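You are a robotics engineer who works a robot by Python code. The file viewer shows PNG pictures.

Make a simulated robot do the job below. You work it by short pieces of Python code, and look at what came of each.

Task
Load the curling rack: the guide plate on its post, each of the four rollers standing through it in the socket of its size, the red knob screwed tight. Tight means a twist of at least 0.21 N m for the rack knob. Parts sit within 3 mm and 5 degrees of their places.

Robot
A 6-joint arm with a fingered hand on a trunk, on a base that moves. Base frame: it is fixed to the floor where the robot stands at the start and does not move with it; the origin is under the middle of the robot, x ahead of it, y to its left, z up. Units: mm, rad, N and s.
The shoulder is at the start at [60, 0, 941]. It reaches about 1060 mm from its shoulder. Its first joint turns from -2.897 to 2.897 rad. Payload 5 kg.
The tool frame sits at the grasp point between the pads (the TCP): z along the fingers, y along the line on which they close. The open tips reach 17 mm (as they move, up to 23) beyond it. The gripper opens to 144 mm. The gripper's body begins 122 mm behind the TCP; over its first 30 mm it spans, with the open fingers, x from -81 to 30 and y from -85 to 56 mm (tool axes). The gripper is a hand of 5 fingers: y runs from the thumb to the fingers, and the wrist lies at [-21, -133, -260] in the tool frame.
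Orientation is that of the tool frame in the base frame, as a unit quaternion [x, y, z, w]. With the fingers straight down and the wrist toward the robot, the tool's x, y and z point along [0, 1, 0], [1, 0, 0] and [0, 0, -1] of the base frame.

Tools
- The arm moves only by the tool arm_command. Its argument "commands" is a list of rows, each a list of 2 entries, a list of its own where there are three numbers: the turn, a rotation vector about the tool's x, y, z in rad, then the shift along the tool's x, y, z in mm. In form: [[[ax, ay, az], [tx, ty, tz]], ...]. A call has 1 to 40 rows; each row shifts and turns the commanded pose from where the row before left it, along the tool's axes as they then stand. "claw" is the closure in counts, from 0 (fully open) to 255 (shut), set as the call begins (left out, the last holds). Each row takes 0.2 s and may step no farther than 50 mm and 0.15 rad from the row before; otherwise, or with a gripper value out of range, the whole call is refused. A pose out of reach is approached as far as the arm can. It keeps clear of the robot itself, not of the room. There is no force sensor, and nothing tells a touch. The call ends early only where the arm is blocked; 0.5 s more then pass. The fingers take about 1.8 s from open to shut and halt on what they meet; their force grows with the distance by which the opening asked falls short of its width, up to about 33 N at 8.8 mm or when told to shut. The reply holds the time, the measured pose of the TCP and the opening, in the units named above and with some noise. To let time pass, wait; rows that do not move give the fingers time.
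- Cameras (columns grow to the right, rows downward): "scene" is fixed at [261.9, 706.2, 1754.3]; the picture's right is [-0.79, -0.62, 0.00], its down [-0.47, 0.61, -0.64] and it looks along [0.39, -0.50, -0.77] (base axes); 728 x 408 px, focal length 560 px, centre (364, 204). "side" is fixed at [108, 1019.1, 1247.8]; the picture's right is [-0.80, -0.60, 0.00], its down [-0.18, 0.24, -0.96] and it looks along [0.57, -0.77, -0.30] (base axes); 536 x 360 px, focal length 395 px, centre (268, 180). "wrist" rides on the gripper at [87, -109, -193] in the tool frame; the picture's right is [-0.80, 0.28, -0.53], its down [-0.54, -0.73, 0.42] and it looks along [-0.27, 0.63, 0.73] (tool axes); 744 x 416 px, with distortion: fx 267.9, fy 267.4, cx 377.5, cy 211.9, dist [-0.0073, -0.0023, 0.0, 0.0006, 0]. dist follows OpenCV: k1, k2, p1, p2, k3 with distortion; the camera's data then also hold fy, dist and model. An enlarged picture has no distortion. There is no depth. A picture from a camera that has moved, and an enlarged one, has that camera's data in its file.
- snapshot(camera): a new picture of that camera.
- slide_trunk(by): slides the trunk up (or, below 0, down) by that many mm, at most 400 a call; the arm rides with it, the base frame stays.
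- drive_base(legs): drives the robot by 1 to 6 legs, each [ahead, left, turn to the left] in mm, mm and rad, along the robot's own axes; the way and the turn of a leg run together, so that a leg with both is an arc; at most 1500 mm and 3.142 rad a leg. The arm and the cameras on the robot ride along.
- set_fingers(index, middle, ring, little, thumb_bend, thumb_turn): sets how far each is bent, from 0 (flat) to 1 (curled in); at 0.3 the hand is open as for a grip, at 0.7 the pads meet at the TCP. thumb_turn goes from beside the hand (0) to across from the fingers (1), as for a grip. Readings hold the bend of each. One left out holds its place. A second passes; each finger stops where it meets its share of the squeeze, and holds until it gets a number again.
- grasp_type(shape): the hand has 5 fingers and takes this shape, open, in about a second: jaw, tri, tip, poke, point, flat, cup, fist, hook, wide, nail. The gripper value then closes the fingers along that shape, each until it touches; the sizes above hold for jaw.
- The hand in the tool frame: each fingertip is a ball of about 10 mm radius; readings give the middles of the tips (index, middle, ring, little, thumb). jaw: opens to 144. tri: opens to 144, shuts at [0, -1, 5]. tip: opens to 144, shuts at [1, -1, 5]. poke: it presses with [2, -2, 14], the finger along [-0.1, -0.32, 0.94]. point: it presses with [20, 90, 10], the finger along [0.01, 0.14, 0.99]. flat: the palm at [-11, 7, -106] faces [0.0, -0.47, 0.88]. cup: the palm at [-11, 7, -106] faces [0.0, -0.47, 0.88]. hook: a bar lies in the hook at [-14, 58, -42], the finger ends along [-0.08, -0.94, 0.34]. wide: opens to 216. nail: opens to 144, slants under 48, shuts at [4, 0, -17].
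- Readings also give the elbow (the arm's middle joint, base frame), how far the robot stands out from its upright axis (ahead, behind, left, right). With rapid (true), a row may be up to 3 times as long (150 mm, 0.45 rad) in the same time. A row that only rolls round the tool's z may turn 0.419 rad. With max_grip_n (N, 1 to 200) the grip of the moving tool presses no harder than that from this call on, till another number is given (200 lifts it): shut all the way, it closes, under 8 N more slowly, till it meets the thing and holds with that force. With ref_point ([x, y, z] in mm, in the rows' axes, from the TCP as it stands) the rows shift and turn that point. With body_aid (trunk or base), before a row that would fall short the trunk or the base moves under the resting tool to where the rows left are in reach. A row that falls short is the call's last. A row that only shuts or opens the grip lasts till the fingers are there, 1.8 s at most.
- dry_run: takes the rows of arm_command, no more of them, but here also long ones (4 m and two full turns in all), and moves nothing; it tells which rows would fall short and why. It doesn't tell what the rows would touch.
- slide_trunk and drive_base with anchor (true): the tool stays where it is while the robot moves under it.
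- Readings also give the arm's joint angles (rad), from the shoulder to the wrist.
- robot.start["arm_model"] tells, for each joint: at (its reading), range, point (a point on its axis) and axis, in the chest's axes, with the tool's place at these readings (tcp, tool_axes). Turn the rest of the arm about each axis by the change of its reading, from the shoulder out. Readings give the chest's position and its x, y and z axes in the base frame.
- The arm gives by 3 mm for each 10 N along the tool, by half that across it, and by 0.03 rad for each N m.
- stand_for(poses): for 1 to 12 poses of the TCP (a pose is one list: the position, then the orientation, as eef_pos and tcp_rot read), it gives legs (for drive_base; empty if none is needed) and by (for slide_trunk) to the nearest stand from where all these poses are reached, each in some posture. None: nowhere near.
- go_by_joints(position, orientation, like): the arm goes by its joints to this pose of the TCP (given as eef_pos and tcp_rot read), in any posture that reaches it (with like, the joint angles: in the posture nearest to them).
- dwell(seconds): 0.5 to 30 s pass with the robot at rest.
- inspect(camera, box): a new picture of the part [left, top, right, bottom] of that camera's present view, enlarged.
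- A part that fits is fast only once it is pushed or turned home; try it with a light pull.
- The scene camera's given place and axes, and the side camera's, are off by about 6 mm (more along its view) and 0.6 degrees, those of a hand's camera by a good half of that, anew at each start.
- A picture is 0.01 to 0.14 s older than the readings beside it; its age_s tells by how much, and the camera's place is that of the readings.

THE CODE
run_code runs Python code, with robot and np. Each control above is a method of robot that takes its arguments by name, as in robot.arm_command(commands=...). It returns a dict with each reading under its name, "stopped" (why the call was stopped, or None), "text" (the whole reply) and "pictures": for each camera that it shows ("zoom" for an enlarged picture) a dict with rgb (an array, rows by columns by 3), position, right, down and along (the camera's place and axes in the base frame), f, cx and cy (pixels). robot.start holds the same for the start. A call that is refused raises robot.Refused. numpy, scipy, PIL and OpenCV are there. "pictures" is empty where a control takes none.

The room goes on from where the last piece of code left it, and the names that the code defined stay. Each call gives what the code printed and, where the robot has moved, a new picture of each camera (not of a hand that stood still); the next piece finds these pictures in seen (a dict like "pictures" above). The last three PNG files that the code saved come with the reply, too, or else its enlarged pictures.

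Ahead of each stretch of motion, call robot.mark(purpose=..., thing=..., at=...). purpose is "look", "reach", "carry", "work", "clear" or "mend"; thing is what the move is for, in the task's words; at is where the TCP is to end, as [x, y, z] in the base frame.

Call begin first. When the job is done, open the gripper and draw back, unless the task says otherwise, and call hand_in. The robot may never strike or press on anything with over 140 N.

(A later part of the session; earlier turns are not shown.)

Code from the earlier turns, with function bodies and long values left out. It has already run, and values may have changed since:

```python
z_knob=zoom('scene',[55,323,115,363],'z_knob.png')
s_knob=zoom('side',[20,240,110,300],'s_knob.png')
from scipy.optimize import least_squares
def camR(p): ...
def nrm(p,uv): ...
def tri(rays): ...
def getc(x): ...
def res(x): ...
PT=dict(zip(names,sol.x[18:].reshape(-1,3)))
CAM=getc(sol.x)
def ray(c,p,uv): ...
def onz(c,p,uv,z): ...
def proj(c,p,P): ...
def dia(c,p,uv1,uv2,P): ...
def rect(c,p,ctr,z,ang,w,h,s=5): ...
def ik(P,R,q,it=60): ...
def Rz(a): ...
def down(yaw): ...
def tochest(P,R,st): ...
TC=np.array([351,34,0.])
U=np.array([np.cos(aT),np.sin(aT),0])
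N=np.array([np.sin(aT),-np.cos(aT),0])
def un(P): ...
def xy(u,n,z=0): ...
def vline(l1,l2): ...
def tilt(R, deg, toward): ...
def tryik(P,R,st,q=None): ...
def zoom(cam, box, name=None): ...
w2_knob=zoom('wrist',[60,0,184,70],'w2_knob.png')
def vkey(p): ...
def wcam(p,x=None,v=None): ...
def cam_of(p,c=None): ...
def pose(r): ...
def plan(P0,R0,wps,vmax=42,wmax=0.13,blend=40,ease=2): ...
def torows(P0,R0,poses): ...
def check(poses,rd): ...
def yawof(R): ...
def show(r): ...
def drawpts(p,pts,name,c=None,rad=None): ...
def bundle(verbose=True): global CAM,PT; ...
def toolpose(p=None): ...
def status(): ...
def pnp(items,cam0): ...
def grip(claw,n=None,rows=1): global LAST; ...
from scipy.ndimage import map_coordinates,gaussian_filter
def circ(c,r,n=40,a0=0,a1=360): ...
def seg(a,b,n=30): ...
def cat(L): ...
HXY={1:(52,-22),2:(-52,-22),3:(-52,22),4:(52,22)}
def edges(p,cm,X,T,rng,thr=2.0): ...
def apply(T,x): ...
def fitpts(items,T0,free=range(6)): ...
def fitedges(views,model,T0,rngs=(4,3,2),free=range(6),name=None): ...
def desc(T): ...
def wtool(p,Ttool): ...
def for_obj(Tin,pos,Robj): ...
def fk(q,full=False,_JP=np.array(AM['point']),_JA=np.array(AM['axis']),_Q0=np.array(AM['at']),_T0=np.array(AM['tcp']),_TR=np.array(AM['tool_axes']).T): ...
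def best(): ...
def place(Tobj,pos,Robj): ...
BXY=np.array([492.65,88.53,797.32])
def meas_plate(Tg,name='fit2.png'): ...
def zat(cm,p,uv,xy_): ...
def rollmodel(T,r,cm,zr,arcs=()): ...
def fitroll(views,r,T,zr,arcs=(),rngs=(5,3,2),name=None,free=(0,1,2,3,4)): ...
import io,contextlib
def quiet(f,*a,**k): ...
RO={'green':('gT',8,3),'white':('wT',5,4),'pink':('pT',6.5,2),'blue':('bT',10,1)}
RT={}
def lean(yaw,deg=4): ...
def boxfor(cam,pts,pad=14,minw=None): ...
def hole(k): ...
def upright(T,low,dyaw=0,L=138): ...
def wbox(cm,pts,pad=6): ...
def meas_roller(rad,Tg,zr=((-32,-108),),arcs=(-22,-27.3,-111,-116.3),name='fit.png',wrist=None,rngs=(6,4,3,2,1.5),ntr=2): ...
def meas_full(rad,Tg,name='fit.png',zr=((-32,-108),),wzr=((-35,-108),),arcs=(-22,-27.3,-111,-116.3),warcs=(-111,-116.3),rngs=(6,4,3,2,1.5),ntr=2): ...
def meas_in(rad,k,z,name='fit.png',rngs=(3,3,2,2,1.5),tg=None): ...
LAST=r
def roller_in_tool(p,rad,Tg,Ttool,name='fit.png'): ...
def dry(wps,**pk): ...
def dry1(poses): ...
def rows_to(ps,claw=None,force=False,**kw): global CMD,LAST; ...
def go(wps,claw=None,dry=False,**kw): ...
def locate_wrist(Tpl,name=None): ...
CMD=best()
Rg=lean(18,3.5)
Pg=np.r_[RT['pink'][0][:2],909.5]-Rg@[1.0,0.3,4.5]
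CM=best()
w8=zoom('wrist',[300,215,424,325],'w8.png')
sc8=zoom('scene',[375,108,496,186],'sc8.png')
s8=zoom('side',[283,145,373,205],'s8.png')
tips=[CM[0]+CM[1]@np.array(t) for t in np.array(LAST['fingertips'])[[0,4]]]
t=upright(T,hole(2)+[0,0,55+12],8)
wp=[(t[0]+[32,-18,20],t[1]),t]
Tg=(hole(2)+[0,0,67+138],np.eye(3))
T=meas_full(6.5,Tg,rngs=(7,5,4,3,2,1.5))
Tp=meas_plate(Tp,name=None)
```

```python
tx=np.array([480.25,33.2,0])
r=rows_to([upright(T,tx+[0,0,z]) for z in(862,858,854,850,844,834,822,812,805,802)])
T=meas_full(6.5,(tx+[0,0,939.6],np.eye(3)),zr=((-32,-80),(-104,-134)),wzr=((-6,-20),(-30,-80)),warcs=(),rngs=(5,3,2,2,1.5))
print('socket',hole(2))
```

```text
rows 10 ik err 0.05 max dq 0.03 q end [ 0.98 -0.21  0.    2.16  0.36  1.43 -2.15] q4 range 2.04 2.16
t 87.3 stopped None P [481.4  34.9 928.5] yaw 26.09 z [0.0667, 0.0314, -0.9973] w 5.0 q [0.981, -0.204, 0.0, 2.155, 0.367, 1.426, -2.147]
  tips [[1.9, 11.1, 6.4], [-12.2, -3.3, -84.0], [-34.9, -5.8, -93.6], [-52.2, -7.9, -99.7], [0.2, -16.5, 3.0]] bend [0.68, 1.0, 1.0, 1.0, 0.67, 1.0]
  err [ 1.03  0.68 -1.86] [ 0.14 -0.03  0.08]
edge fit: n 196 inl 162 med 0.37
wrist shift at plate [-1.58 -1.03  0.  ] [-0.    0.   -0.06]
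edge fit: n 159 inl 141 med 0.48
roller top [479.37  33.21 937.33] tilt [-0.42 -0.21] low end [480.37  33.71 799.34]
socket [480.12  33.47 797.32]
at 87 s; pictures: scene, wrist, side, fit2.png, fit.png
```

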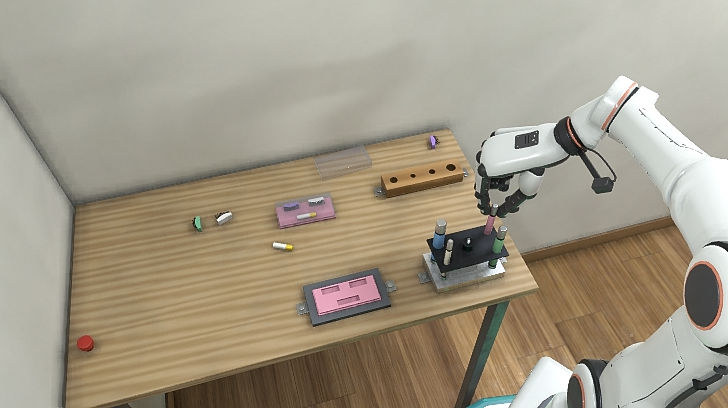

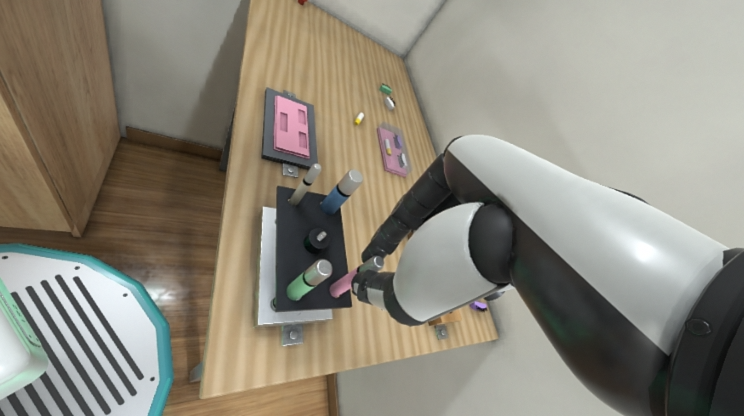

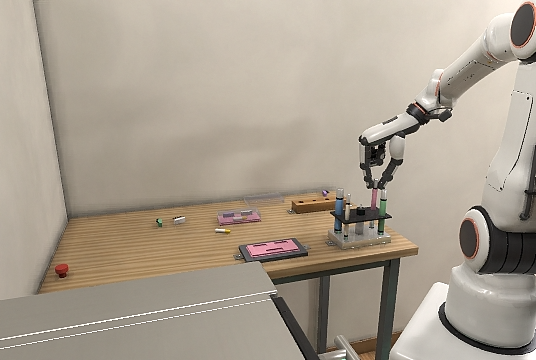

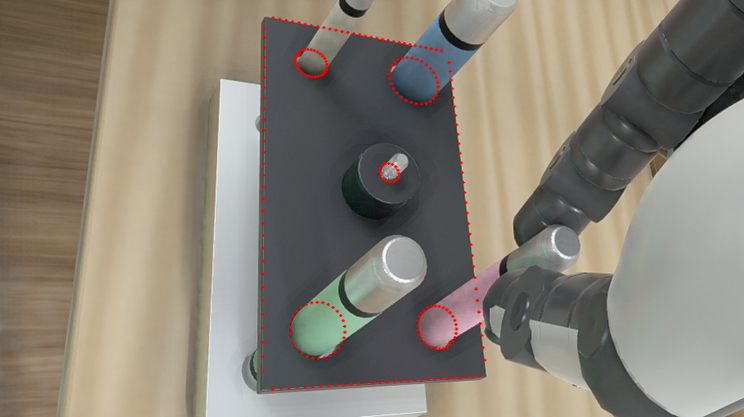

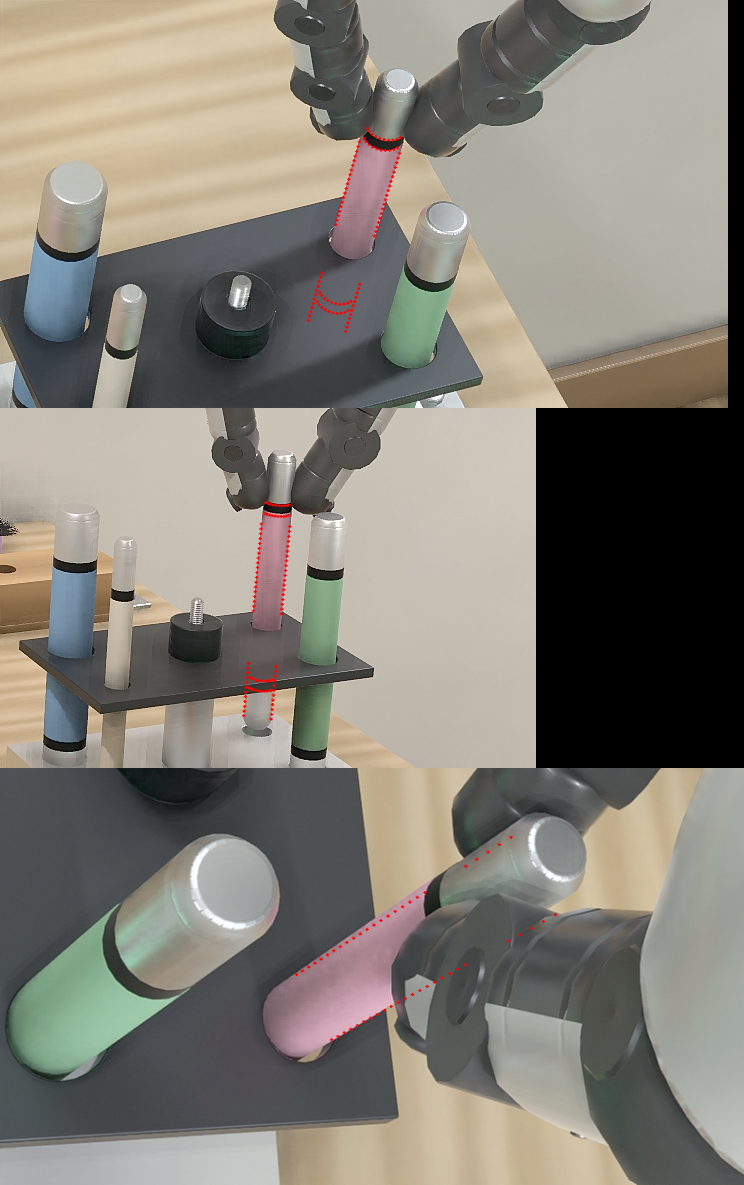

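```python
r=rows_to([(CMD[0]+[0.1*f,0,dz],CMD[1]) for f,dz in((1,-2.5),(1,-6),(1,-10),(1,-14),(1,-16.5),(1,-17.8))])
T=meas_roller(6.5,(np.r_[hole(2)[:2],920.8],np.eye(3)),zr=((-30,-62),(-100,-118)),rngs=(4,3,2,2,1.5))
```

```text
rows 6 ik err 0.02 max dq 0.01 q end [ 0.98 -0.19  0.    2.19  0.39  1.38 -2.17] q4 range 2.16 2.19
t 88.9 stopped None P [480.5  35.1 913. ] yaw 26.09 z [0.0667, 0.0314, -0.9973] w 5.0 q [0.983, -0.19, 0.0, 2.187, 0.394, 1.386, -2.168]
  tips [[1.9, 11.1, 6.4], [-12.2, -3.3, -84.0], [-34.9, -5.8, -93.6], [-52.2, -7.9, -99.7], [1.3, -17.7, 3.6]] bend [0.68, 1.0, 1.0, 1.0, 0.67, 1.0]
  err [0.03 0.88 0.44] [ 0.14 -0.03  0.08]
edge fit: n 118 inl 117 med 0.43
roller top [477.83  35.37 921.79] tilt [-0.81  0.8 ] low end [479.79  33.44 783.82]
at 89 s; pictures: scene, wrist, side, fit.png
```

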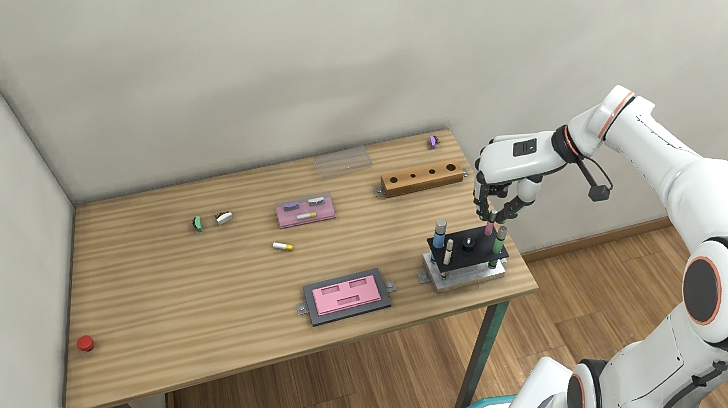

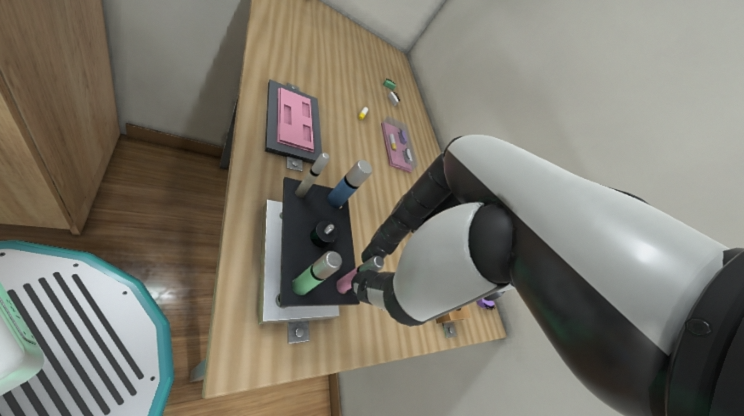

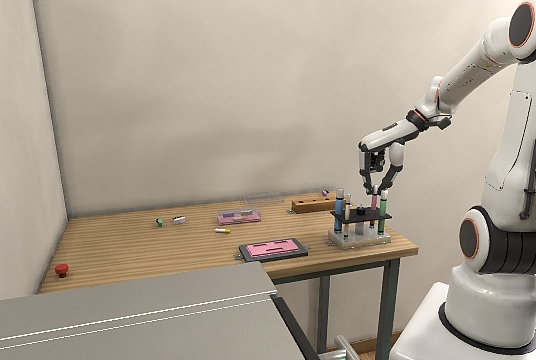

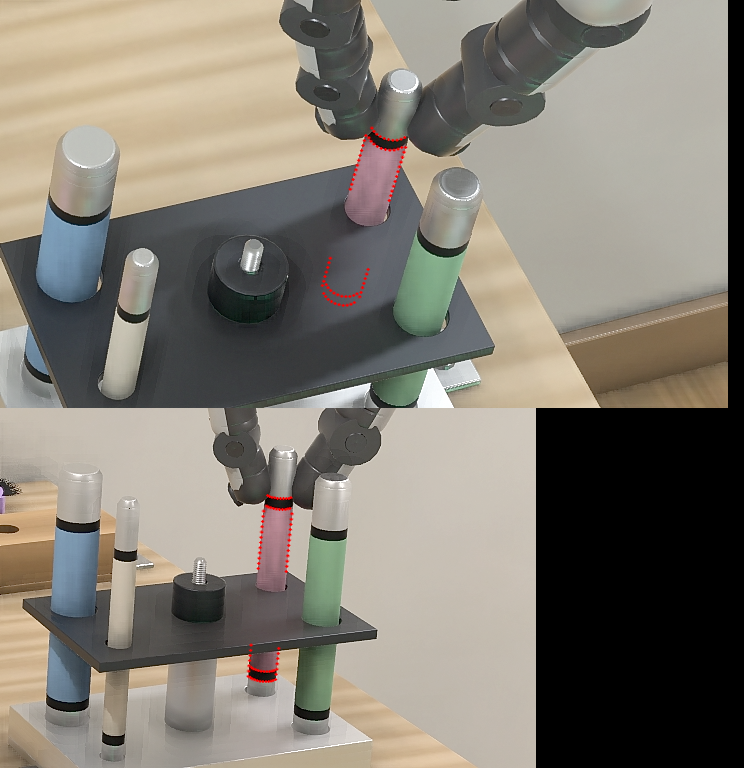

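```python
robot.mark(purpose='clear',thing='pink roller',at=(CMD[0]+[0,0,55]).round(1).tolist())
grip(198)
def meas_all(name=None):
    out={}
    for n,(k,rad,h) in RO.items():
        print(n,hole(h)[:2],end=' ')
        with contextlib.redirect_stdout(io.StringIO()):
            T=meas_roller(rad,(np.r_[hole(h)[:2],920.8],np.eye(3)),zr=((-30,-62),(-100,-118)),rngs=(4,3,2,2,1.5),name=name if n=='pink' else None)
        print('top',T[0],'tilt',np.degrees(T[1][:2,2]),'low',T[0]+T[1]@[0,0,-138]);out[n]=T
    return out
RA=meas_all('fit.png');Tp=meas_plate(Tp,name=None)
```

```text
t 90.4 stopped None P [480.5  34.9 913.1] yaw 26.09 z [0.0667, 0.0314, -0.9973] w 35.0 q [0.983, -0.19, 0.0, 2.187, 0.393, 1.386, -2.168]
  tips [[-0.4, 27.3, 6.0], [-11.3, -5.6, -69.3], [-34.7, -7.9, -80.3], [-51.9, -12.6, -89.3], [0.1, -28.2, 3.7]] bend [0.6, 0.94, 0.96, 0.97, 0.6, 1.0]
green [444.41  59.18] top [444.28  59.8  920.85] tilt [0.02 0.13] low [444.23  59.49 782.85]
white [505.18 143.59] top [505.72 143.01 920.86] tilt [ 0.22 -0.1 ] low [505.18 143.24 782.86]
pink [480.12  33.47] top [480.09  33.38 920.72] tilt [ 0.09 -0.13] low [479.88  33.69 782.72]
blue [540.89 117.88] top [541.8  117.52 920.74] tilt [ 0.14 -0.1 ] low [541.46 117.76 782.74]
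edge fit: n 412 inl 351 med 0.4
fixed pos [492.47  88.18 852.53] yaw 53.03 tilt(x,y deg) [ 0.07 -0.07] rel [-0.11 -0.35 55.21]
at 90 s; pictures: scene, wrist, side, fit.png
```

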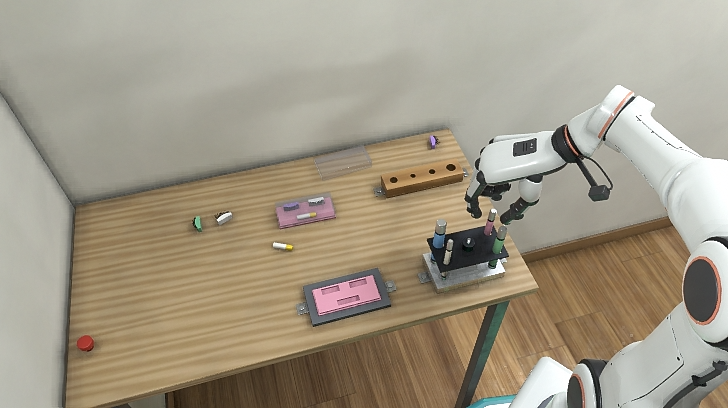

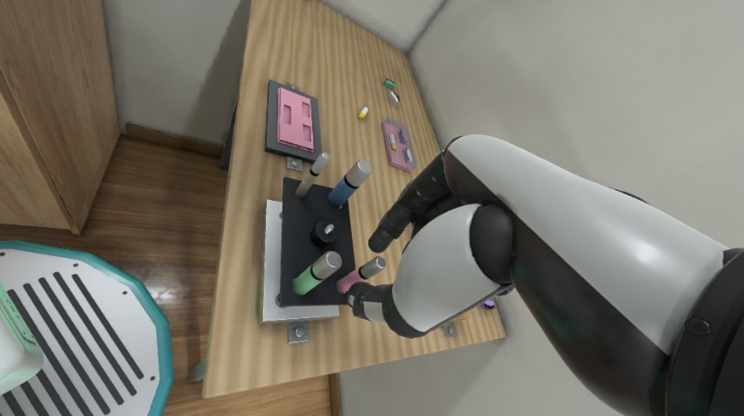

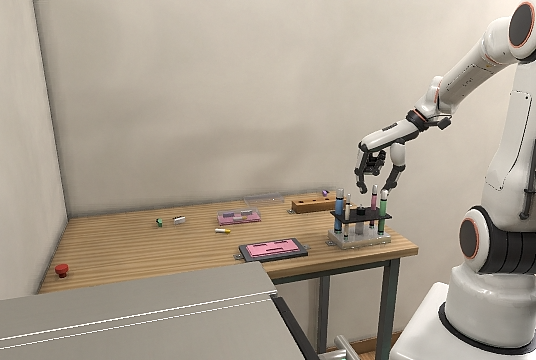

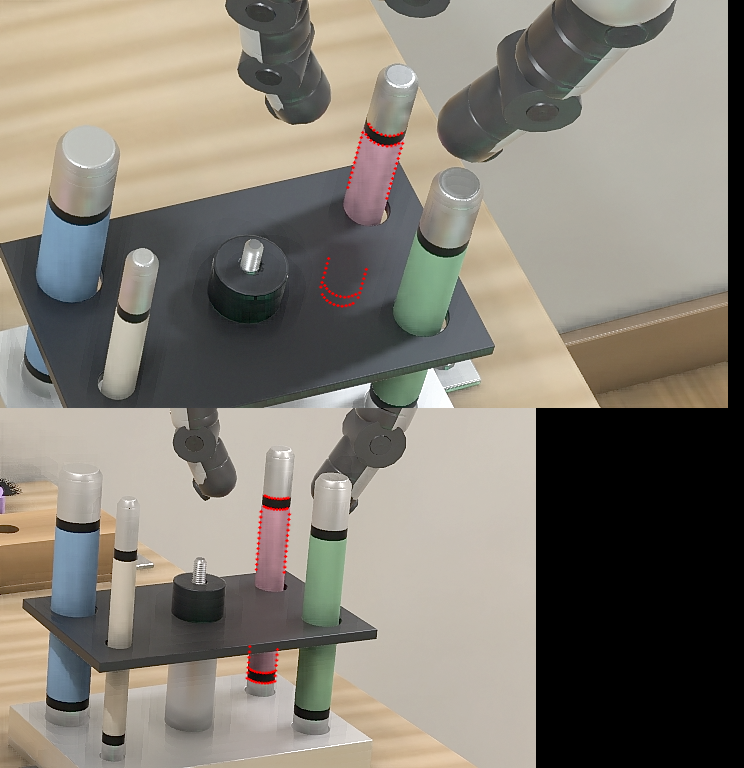

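```python
k1=zoom('scene',[55,323,115,363],'k1.png');k2=zoom('side',[45,258,80,282],'k2.png')
print('wall/knob u',un(PT['knob']),un(onz('scene',z_knob,(176,0),776.4)),un(onz('scene',z_knob,(150,408),776.4)),un(onz('side',s_knob,(232,0),776.4)),un(onz('scene',z_knob,(208,0),776.4)),un(onz('wrist' and wcam(w2_knob),w2_knob,(300,124),776.4)),un(onz(wcam(w2_knob),w2_knob,(300,135),776.4)))
HS=np.array([[1,32,5,10],[1,38,14,5],[3,43,-13,12],[8,52,-45,13],[19,48,-112,15],[20,0,-135,16],[12,-45,-105,25],[0,-34,5,12],[3,-44,-20,15],[84,-114,-203,32],[60,-125,-245,20],[-15,-73,-188,48],[-21,-133,-260,60],[-12,45,-55,13],[-35,45,-65,13],[-55,45,-75,13],[-70,40,-110,15]],float)
def clear(R,P,wall=903.5):
    X=HS[:,:3]@R.T+P;c=wall-(X-TC)@U-HS[:,3];return c.min(),c.argmin()
K=PT['knob']
for y in (-20,-12,-5,5):
    for ly in (0,6,10,14):
        for lx in (3,6):
            R=tilt(lean(y,lx),ly,y-90);P=K-[0,0,6]-R@[0.7,0,5]
            print(y,ly,lx,np.round(clear(R,P),1),end=' | ')
        print()
for s in (0.5,0.75,1):
    st=(94.5*(1-s),254*(1-s),0,0)
    print(st,[tryik(np.r_[BXY[:2],895],down(y),st)[0][[1,3,5]].round(2).tolist() for y in(15,0,-20,-35,-60,-85)])
```

```text
wall/knob u [859.57 116.84 800.87] [902.32 181.91 776.4 ] [903.23  98.24 776.4 ] [902.5  326.95 776.4 ] [896.54 180.22 776.4 ] [903.67  63.36 776.4 ] [898.19  61.98 776.4 ]
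-20 0 3 [-34.5   9. ] | -20 0 6 [-31.7   9. ] | 
-20 6 3 [-13.8   9. ] | -20 6 6 [-11.6   9. ] | 
-20 10 3 [0.4 9. ] | -20 10 6 [2.1 9. ] | 
-20 14 3 [14.9  9. ] | -20 14 6 [16.1  9. ] | 
-12 0 3 [-14.2   9. ] | -12 0 6 [-10.   9.] | 
-12 6 3 [5.5 9. ] | -12 6 6 [9. 9.] | 
-12 10 3 [12.9  3. ] | -12 10 6 [14.4  3. ] | 
-12 14 3 [16.3  3. ] | -12 14 6 [18.  3.] | 
-5 0 3 [-8.1  4. ] | -5 0 6 [-4.9  4. ] | 
-5 6 3 [2.7 4. ] | -5 6 6 [5.9 3. ] | 
-5 10 3 [7.4 3. ] | -5 10 6 [9.3 3. ] | 
-5 14 3 [10.6  3. ] | -5 14 6 [12.6  3. ] | 
5 0 3 [-12.2   4. ] | 5 0 6 [-8.1  4. ] | 
5 6 3 [-2.7  4. ] | 5 6 6 [-0.5  3. ] | 
5 10 3 [0.3 3. ] | 5 10 6 [2.4 3. ] | 
5 14 3 [3.1 3. ] | 5 14 6 [5.4 3. ] | 
(47.25, 127.0, 0, 0) [[-0.44, 2.41, 0.81], [-0.5, 2.45, 0.67], [-0.52, 2.47, 0.7], [-0.48, 2.44, 0.88], [-0.34, 2.34, 1.24], [-0.17, 2.19, 1.57]]
(23.625, 63.5, 0, 0) [[-0.41, 2.39, 0.68], [-0.45, 2.41, 0.61], [-0.43, 2.4, 0.77], [-0.37, 2.36, 0.98], [-0.22, 2.23, 1.34], [-0.05, 2.07, 1.66]]
(0.0, 0, 0, 0) [[-0.33, 2.33, 0.6], [-0.35, 2.34, 0.62], [-0.3, 2.3, 0.85], [-0.23, 2.24, 1.07], [-0.08, 2.1, 1.43], [0.08, 1.92, 1.76]]
at 90 s; pictures: k1.png, k2.png
```

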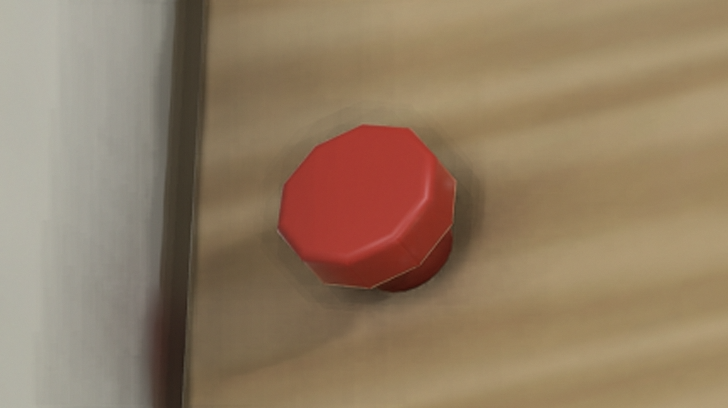

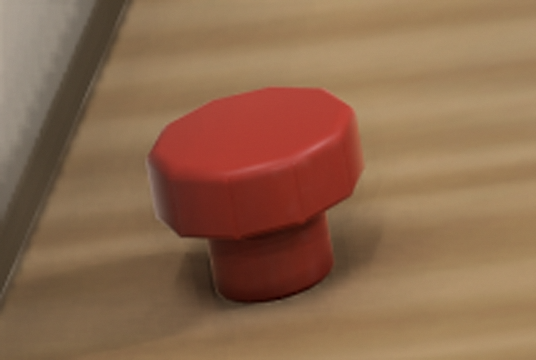

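```python
k1['cam']='scene';k2['cam']='side'
kp=[(k1,uv,0) for uv in((409,128),(364,124),(316,146),(284,185),(277,231))]+[(k1,uv,1) for uv in((325,283),(375,289),(422,265),(454,226),(457,180))]+[(k2,uv,1) for uv in((180,235),(235,240),(302,224),(353,195),(364,162))]+[(k2,uv,0) for uv in((148,160),(274,86),(324,88))]+[(w2_knob,uv,0) for uv in((482,162),(499,153),(526,156))]+[(w2_knob,uv,1) for uv in((579,230),(561,238),(530,233))]
def kres(x):
    r=[]
    for p,uv,b in kp:
        a=x[3]+np.radians(36)*np.arange(10);V=np.c_[x[0]+x[4]*np.cos(a),x[1]+x[4]*np.sin(a),np.full(10,x[2]-b*x[5])]
        d=proj(cam_of(p),p,V)-uv;r+=list(d[np.linalg.norm(d,axis=1).argmin()]*(1 if p is not w2_knob else 1.5))
    return np.array(r)
bs=min((least_squares(kres,[947.5,663.9,800.5,np.radians(a),16.3,11.5],loss='soft_l1',f_scale=2) for a in range(0,36,6)),key=lambda s:s.cost)
print(bs.x,np.degrees(bs.x[3])%36,bs.fun.round(0))
KN=bs.x
vd=(CAM['side'][0]-KN[:3])[:2];vd/=np.linalg.norm(vd)
print('stem bottom',zat(CAM['side'],k2,(268,301),KN[:2]+9*vd),'stem dia',dia('side',k2,(210,260),(331,245),KN[:3]))
```

```text
[947.19 664.02 800.48   0.58  13.98   9.84] 33.37522681226648 [-0. -1. -2. -1. -2.  0. -3.  2. -1.  0. -0.  2. -3. -1. -1. -0. -1. -3. -1.  0.  4.  2.  6. -1.  3. -2. -0. -1.  1.  4. -0. -2. -0.  2.  5.  2. -0.
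 -4.  6. -0. 11.  4. -2.  2. -5.  0. -4.  1.]
stem bottom 777.2454656341354 stem dia 18.210457317895646
at 90 s; pictures: none, as the robot has not moved
```

```python
CMD=best()
Rk=tilt(lean(-14,4),10,-104);Pk=np.array([KN[0],KN[1],795.5])-Rk@[0.9,-0.3,5];print(Pk,clear(Rk,Pk,902.5))
hov=Pk-14*U+[0,0,42]
wp=[(CMD[0]+[0,0,70],CMD[1]),([600,130,1000],lean(15)),(Pk-90*U+[0,0,110]+20*N,Rk),(hov,Rk)]
ps=plan(CMD[0],CMD[1],wp,vmax=42,blend=30,ease=3);print('wall clearance on path',min(clear(R,P,902.5)[0] for P,R in ps))
go(wp+[(Pk,Rk)],vmax=42,blend=30,ease=3,dry=True)
robot.mark(purpose='reach',thing='red knob',at=Pk.round(1).tolist())
r=rows_to(ps,claw=186)
CM=best()
w12=zoom('wrist',[280,215,430,335],'w12.png');s12=zoom('side',[0,130,160,300],'s12.png');sc12=zoom('scene',[0,240,240,408],'sc12.png')
```

```text
sources [480.5  34.9 913.1] [481.86  34.81 911.99] [479.99  34.55 911.88]
[946.72 662.33 800.28] (np.float64(14.104241750300162), np.int64(3))
wall clearance on path 28.10424175030016
rows 25 ik err 0.04 max dq 0.22 q end [-0.55  1.06  0.    0.69 -0.79  0.96  0.86] q4 range 0.69 2.17
every row is in reach
fingertips at the last pose, as now bent (base frame): [[973.0, 656.0, 796.0], [931.0, 641.0, 867.0], [920.0, 619.0, 872.0], [913.0, 601.0, 879.0], [919.0, 670.0, 795.0]]
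rows 24 ik err 0.03 max dq 0.22 q end [-0.55  0.97  0.    0.75 -0.78  0.99  0.82] q4 range 0.75 2.17
t 96.3 stopped None P [936.3 650.4 841.4] yaw -14.71 z [0.1078, 0.1568, -0.9817] w 39.4 q [-0.546, 0.948, 0.0, 0.787, -0.777, 0.97, 0.833]
  tips [[0.8, 30.1, 6.4], [-11.7, -4.7, -66.9], [-35.0, -9.9, -77.6], [-52.1, -10.8, -88.2], [0.3, -31.1, 4.1]] bend [0.58, 0.93, 0.95, 0.96, 0.59, 1.0]
  err [-2.25 -0.56 -0.88] [0.32 0.11 0.  ]
sources [936.3 650.4 841.4] [937.06 650.73 841.17] [936.32 649.81 842.09]
at 96 s; pictures: scene, wrist, side, w12.png, s12.png, sc12.png
```

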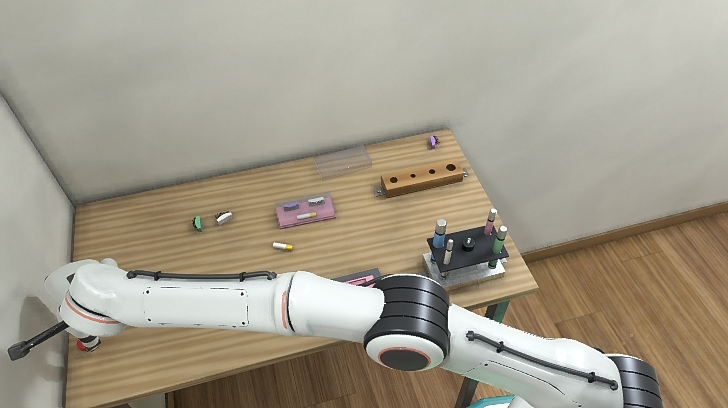

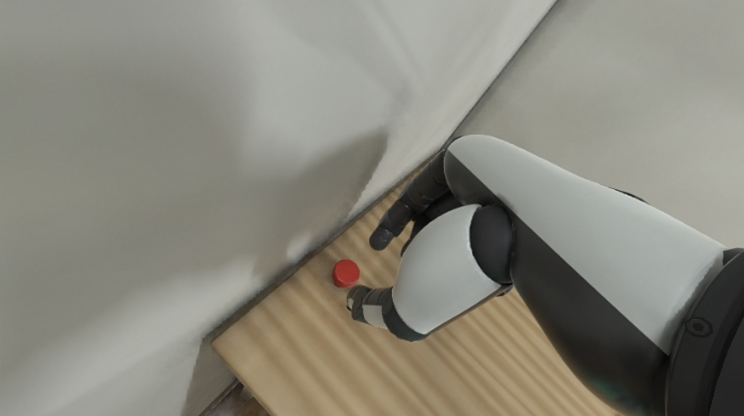

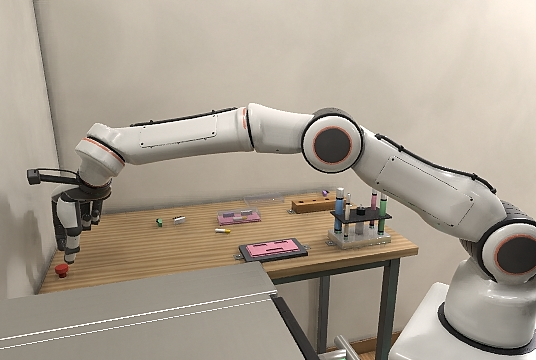

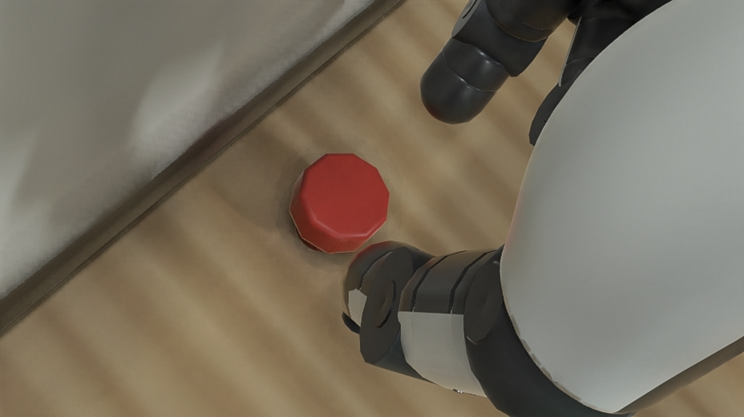

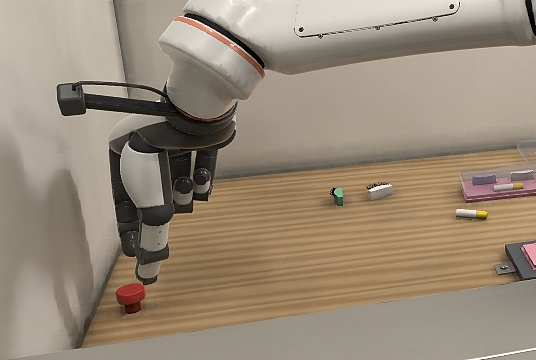

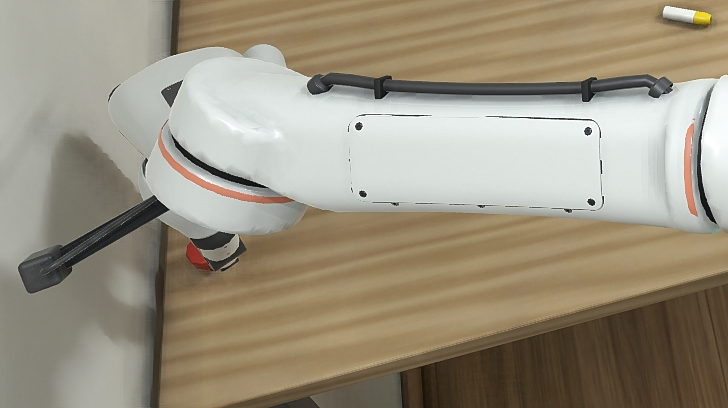

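```python
def uat(c,p,uv,Ptool):
    n=un(CM[0]+CM[1]@np.array(Ptool,float))[1];o,d=ray(c,p,uv);t=(n-un(o)[1])/(d@N);return un(o+t*d)
print('cam',uat('side',s12,(57,88),(87,-109,-200)),uat('scene',sc12,(18,268),(87,-109,-200)),'knuckle',uat('side',s12,(109,138),(25,50,-115)),'PIP',uat('side',s12,(116,215),(10,55,-45)),'tip',uat('side',s12,(121,245),(3,43,-13)))
cw=wtool(w12,CM)
def knobmodel(T,cm,R=14.0,h=10.3,stem=False):
    """silhouette of the ten-sided head: far top edges, near bottom edges"""
    v=T[1].T@(cm[0]-T[0]);a=np.radians(36)*np.arange(11);V=np.c_[R*np.cos(a),R*np.sin(a)];L=[]
    for i in range(10):
        m=(V[i]+V[i+1])/2;front=(m/np.linalg.norm(m))@(v[:2]-m)>0;z=-h if front else -0.3
        L.append(seg(np.r_[V[i],z],np.r_[V[i+1],z],5))
    if stem:
        an=np.arctan2(v[1],v[0])
        for s in(-1,1): L.append(seg((8*np.cos(an+s*np.pi/2),8*np.sin(an+s*np.pi/2),-17),(8*np.cos(an+s*np.pi/2),8*np.sin(an+s*np.pi/2),-22),4))
        L.append(circ((0,0,-23.7),8,12,np.degrees(an)-70,np.degrees(an)+70))
    return cat(L)
def redimg(p):
    if 'g' not in p:
        f=p['rgb'].astype(float)+4;x=(f[...,0]-np.maximum(f[...,1],f[...,2]))/f[...,0];x=np.clip((x-0.25)/0.35,0,1)*120
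        p['g']=gaussian_filter(np.dstack([x,x*0,x*0]),(0.8,0.8,0))
    return p
def fitknob(views,T,free=(0,1,2,5),rngs=(8,5,3,2),name='fit.png'):
    for i,rg in enumerate(rngs):
        V=[(redimg(v[0]),v[1],knobmodel(T,v[1],stem=len(v)>2)) for v in views]
        T=fitedges(V,None,T,rngs=(rg,),free=free,name=name if i==len(rngs)-1 else None)
    return T
TK=(np.array([KN[0],KN[1],800.7]),Rz(KN[3]))
TK=quiet(fitknob,[(k1,CAM['scene']),(k2,CAM['side'],1)],TK,name='fit2.png');print('fixed',desc(TK))
Tw=quiet(fitknob,[(w12,cw)],TK,free=(0,1,5),rngs=(14,8,5,3,2));print('wrist',desc(Tw))
```

```text
cam [ 857.23  -16.76 1058.54] [ 864.84  -16.76 1044.06] knuckle [863.57 153.64 958.58] PIP [871.56 163.56 867.92] tip [869.69 154.84 836.02]
edge fit: n 83 inl 57 med 0.52
fixed pos [946.68 664.2  801.22] yaw 33.65 tilt(x,y deg) [0. 0.]
edge fit: n 48 inl 29 med 0.56
wrist pos [945.83 662.9  801.22] yaw 30.78 tilt(x,y deg) [0. 0.]
at 96 s; pictures: fit2.png, fit.png
```

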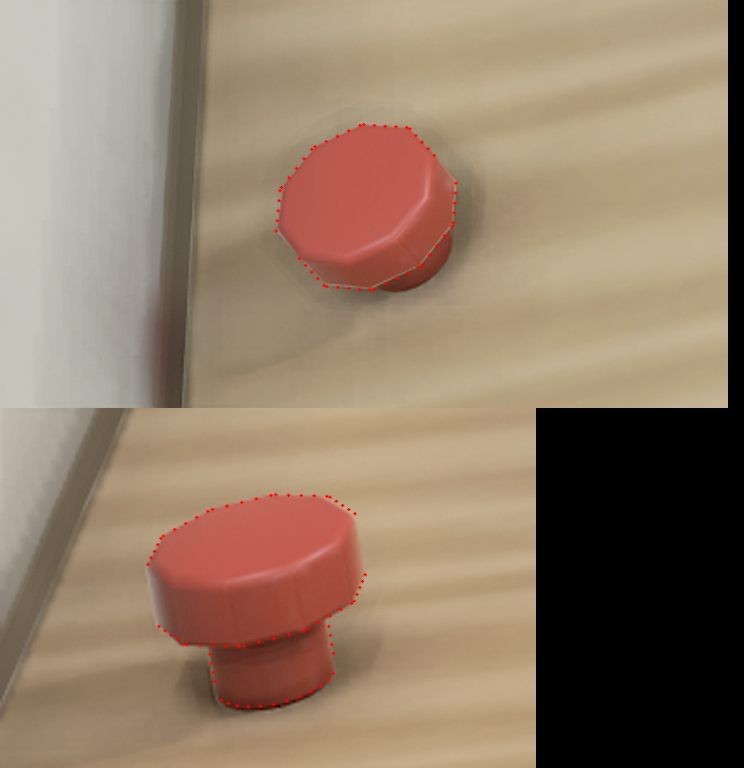

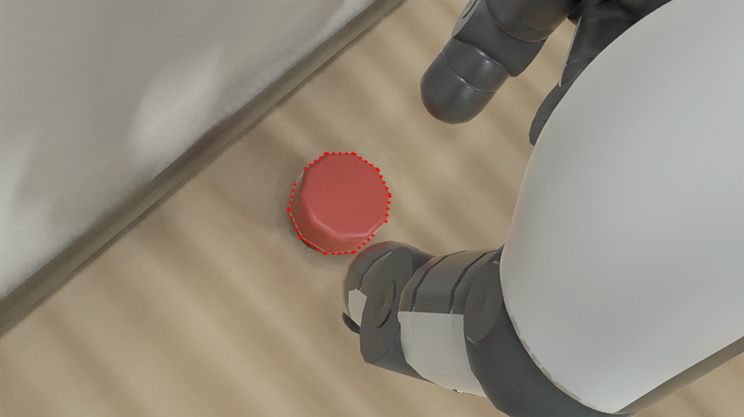

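```python
CMD=(CM[0],CMD[1])
Pk=np.array([946.1,663.3,795.6])-Rk@[0.9,0.0,6.6];print(Pk)
r=go([(Pk+[0,0,22],Rk),(Pk,Rk)],vmax=14,blend=10,ease=1)
CM=best()
w13=zoom('wrist',[310,225,434,315],'w13.png');s13=zoom('side',[35,245,95,285],'s13.png')
cw=wtool(w13,CM)
Tw=quiet(fitknob,[(w13,cw)],TK,free=(0,1,5),rngs=(14,8,5,3,2));print('wrist',desc(Tw),'in tool',CM[1].T@(Tw[0]-[0,0,5.5]-CM[0]))
tips=[CM[0]+CM[1]@np.array(t) for t in np.array(LAST['fingertips'])[[0,4]]];print(tips);drawpts(s13,tips,'s13.png',rad=9)
```

```text
[945.16 661.44 801.93]
rows 5 ik err 0.04 max dq 0.04 q end [-0.55  1.04  0.    0.72 -0.79  0.95  0.87] q4 range 0.7 0.76
t 97.8 stopped None P [947.1 662.8 803.6] yaw -14.71 z [0.1078, 0.1568, -0.9817] w 39.4 q [-0.553, 1.042, 0.0, 0.714, -0.787, 0.953, 0.862]
  tips [[0.8, 30.1, 6.4], [-11.7, -4.7, -66.9], [-35.0, -9.9, -77.6], [-52.1, -10.8, -88.2], [0.3, -31.1, 4.1]] bend [0.58, 0.93, 0.95, 0.96, 0.59, 1.0]
  err [1.94 1.36 1.67] [0.32 0.11 0.  ]
sources [947.1 662.8 803.6] [948.24 662.7  803.31] [945.97 661.31 803.5 ]
edge fit: n 50 inl 37 med 0.3
wrist pos [947.65 662.83 801.22] yaw 32.85 tilt(x,y deg) [0. 0.] in tool [-0.95 -0.3   7.69]
[array([977.27, 656.64, 799.33]), array([917.82, 671.22, 797.42])]
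at 98 s; pictures: scene, wrist, side, w13.png, fit.png, s13.png
```

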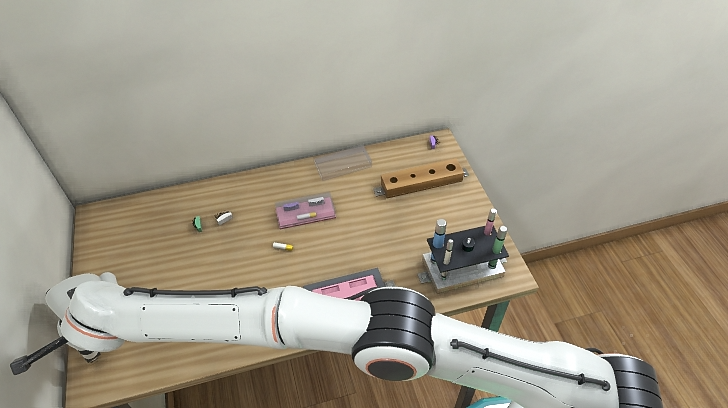

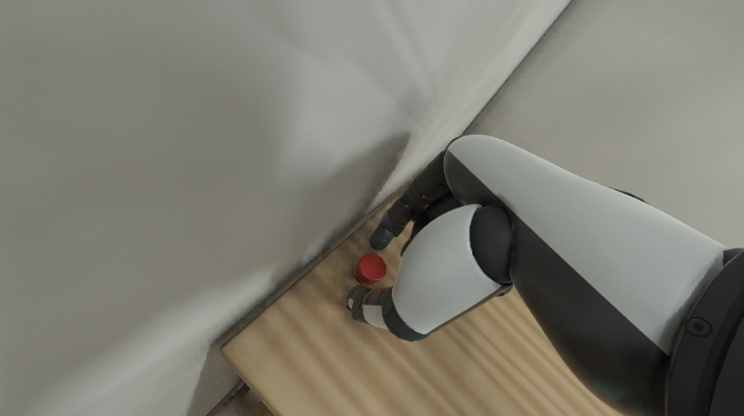

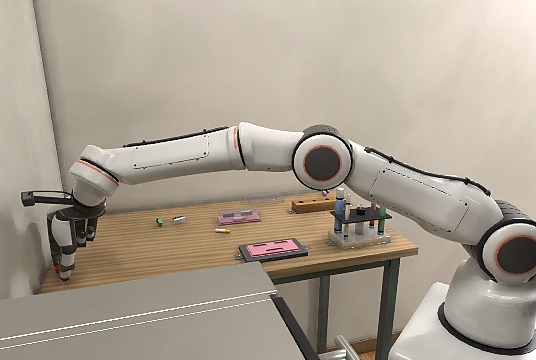

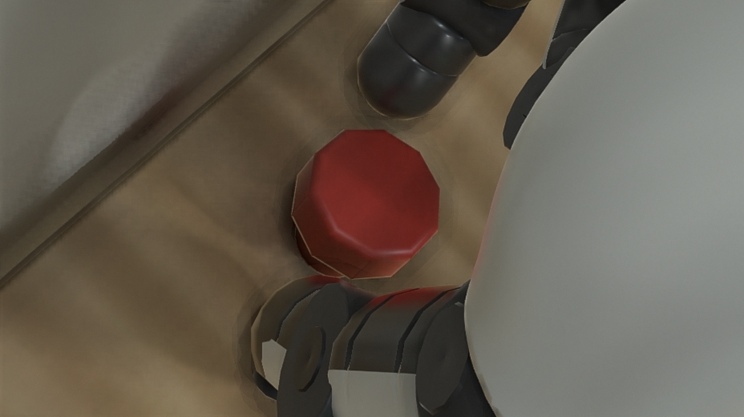

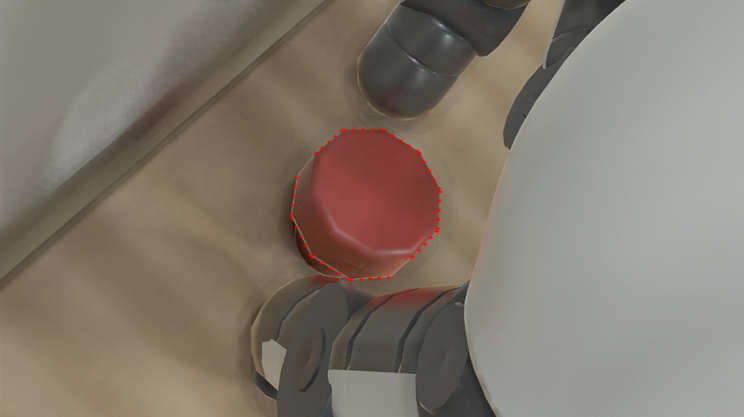

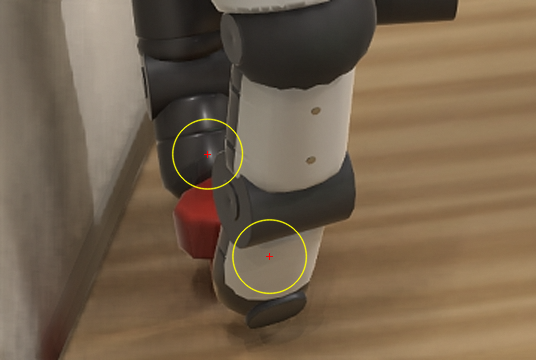

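```python
Pn=CMD[0]+CMD[1]@[-1.5,-0.2,1.0]
r=rows_to([(Pn,CMD[1])]*7,claw=255,max_grip_n=15)
CM=best()
w13=zoom('wrist',[310,225,434,315],'w13.png');s13=zoom('side',[35,245,95,285],'s13.png')
```

```text
rows 7 ik err 0.04 max dq 0.02 q end [-0.55  1.04  0.    0.73 -0.79  0.94  0.87] q4 range 0.73 0.73
t 99.6 stopped None P [945.4 661.6 802.2] yaw -14.71 z [0.1078, 0.1568, -0.9817] w 24.0 q [-0.552, 1.033, 0.0, 0.733, -0.787, 0.941, 0.871]
  tips [[0.7, 18.8, 4.8], [-12.4, -4.7, -79.5], [-35.2, -8.3, -89.9], [-51.8, -8.7, -97.3], [-0.3, -22.5, 3.5]] bend [0.65, 0.99, 1.0, 1.0, 0.63, 1.0]
  err [0.68 1.39 1.53] [0.32 0.11 0.  ]
sources [945.4 661.6 802.2] [946.26 661.52 801.99] [945.05 660.2  802.4 ]
at 100 s; pictures: scene, wrist, side, w13.png, s13.png
```

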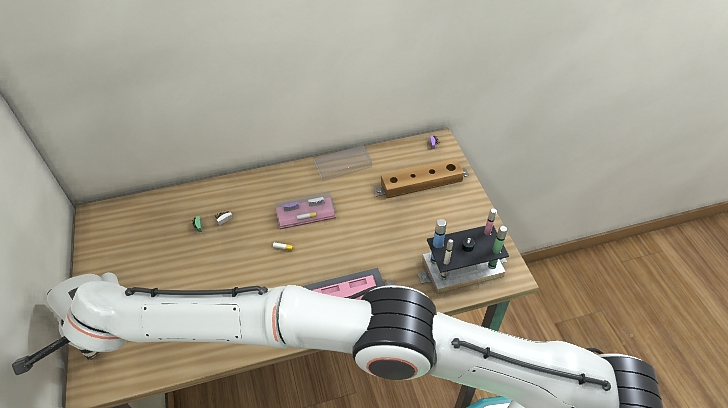

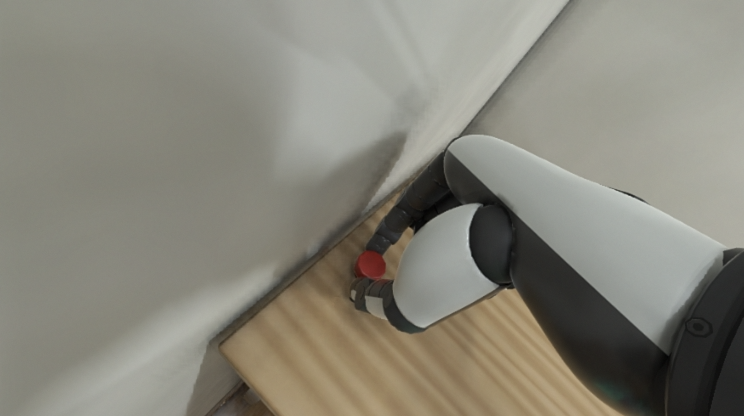

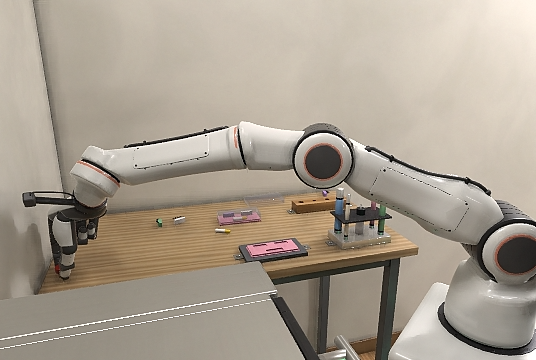

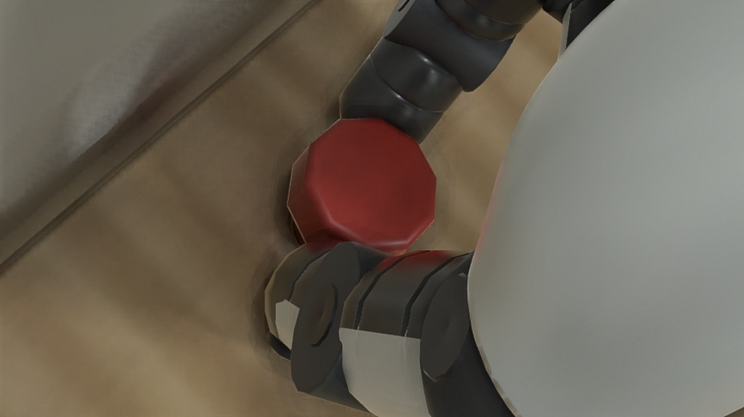

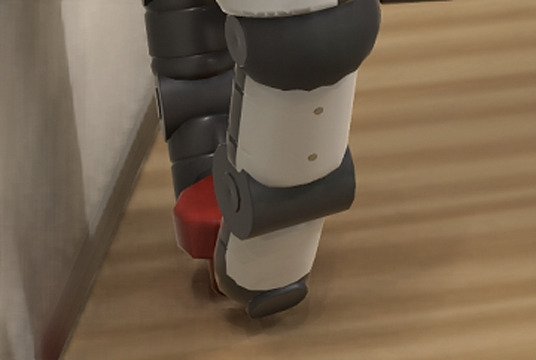

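```python
CMD=(CMD[0]+[0.9,1.1,1.5],CMD[1])
robot.mark(purpose='carry',thing='red knob',at=[493,88,900])
cw=wtool(w13,CMD);Tk0=quiet(fitknob,[(w13,cw)],TK,free=(0,1,5),rngs=(10,8,5,3,2),name=None);print(desc(Tk0))
KIN=(CMD[1].T@(Tk0[0]-CMD[0]),CMD[1].T@Tk0[1]);print(KIN[0])
r=go([(CMD[0]+[0,0,18]-2*U,CMD[1]),(CMD[0]+[0,0,55]-32*U,CMD[1])],vmax=18,blend=10,ease=2)
w14=zoom('wrist',[310,225,434,315],'w14.png');s14=zoom('side',[45,220,115,275],'s14.png')
```

```text
edge fit: n 44 inl 26 med 0.58
pos [947.37 662.78 801.22] yaw 32.80 tilt(x,y deg) [0. 0.]
[1.66 1.25 1.35]
rows 6 ik err 0.04 max dq 0.06 q end [-0.54  0.87  0.    0.89 -0.78  0.95  0.85] q4 range 0.71 0.89
t 101.2 stopped None P [927.8 633.6 854.9] yaw -14.56 z [0.1104, 0.1566, -0.9815] w 24.0 q [-0.532, 0.862, 0.0, 0.904, -0.771, 0.93, 0.852]
  tips [[0.7, 18.8, 4.8], [-11.8, -3.6, -83.3], [-34.8, -6.7, -93.2], [-52.1, -8.3, -100.7], [-0.3, -22.5, 3.5]] bend [0.65, 1.0, 1.0, 1.0, 0.63, 1.0]
  err [ 0.85 -1.72 -2.27] [ 0.3  -0.07  0.15]
at 101 s; pictures: scene, wrist, side, w14.png, s14.png
```

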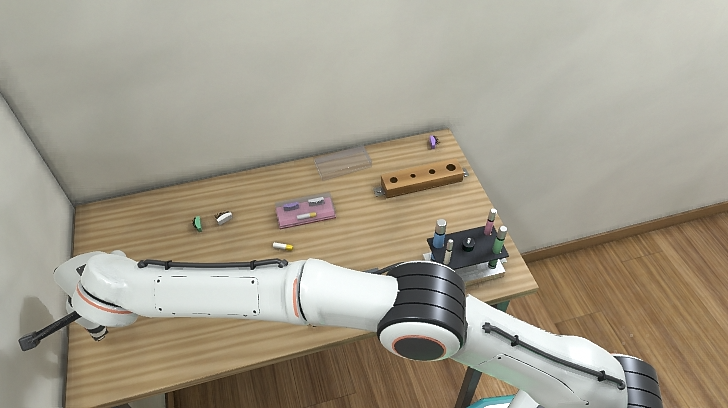

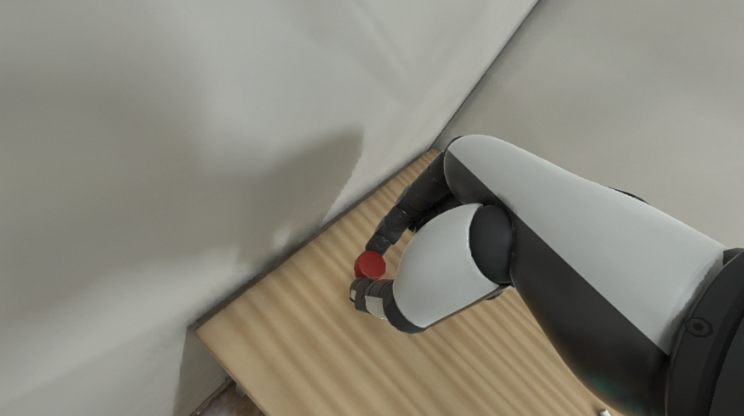

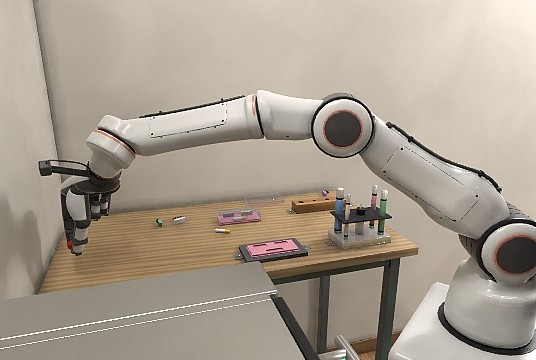

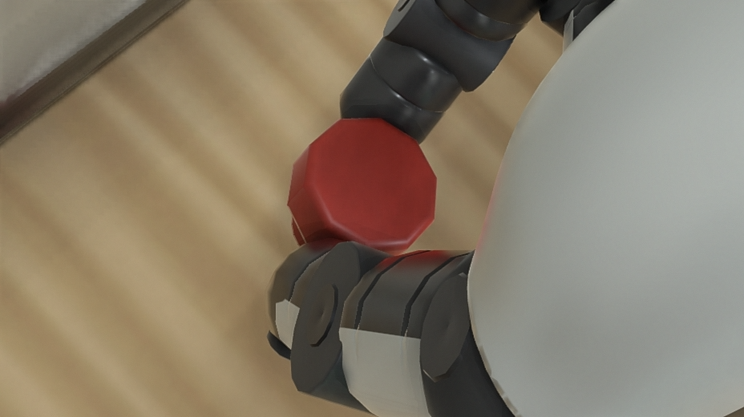

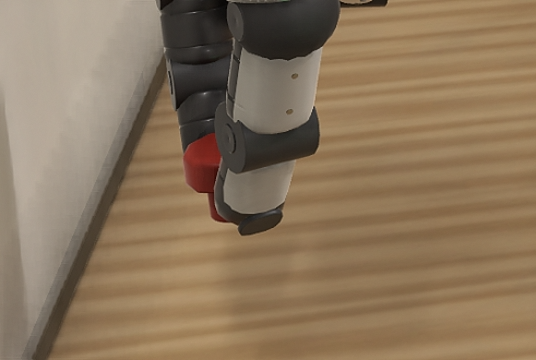

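```python
Rk0=CMD[1].copy();y0=yawof(Rk0)
def kpose(top,yaw): R=Rz(np.radians(yaw-y0))@Rk0;return np.array(top)-R@KIN[0],R
for shift in([94.4,254.5,0],[110,260,0]):
    off=np.array(shift);top=lambda z: np.r_[BXY[:2],z]+off
    ps=[kpose(top(975),0),kpose(top(905),0)]+[kpose(top(902),y) for y in(-20,-40,-60,-85)]+[(top(893),down(y)) for y in(-85,-60,-35,-10,5)]
    print(dry1(ps));print([tryik(P,R,(94.5,252,0.3,0),np.array(LAST['joint angles']))[0][[1,3,5]].round(2).tolist() for P,R in ps])
```

```text
every row is in reach
[[-0.47, 2.27, 0.72], [-0.42, 2.41, 0.5], [-0.43, 2.42, 0.62], [-0.34, 2.36, 0.97], [-0.2, 2.24, 1.32], [0.0, 2.04, 1.69], [0.08, 1.92, 1.75], [-0.07, 2.1, 1.43], [-0.23, 2.24, 1.07], [-0.33, 2.33, 0.71], [-0.34, 2.34, 0.58]]
every row is in reach
[[-0.42, 2.24, 0.7], [-0.37, 2.37, 0.48], [-0.37, 2.38, 0.61], [-0.29, 2.32, 0.96], [-0.15, 2.19, 1.31], [0.04, 1.99, 1.69], [0.13, 1.87, 1.76], [-0.03, 2.05, 1.43], [-0.18, 2.2, 1.06], [-0.28, 2.29, 0.7], [-0.29, 2.3, 0.57]]
at 101 s; pictures: scene, wrist, side
```

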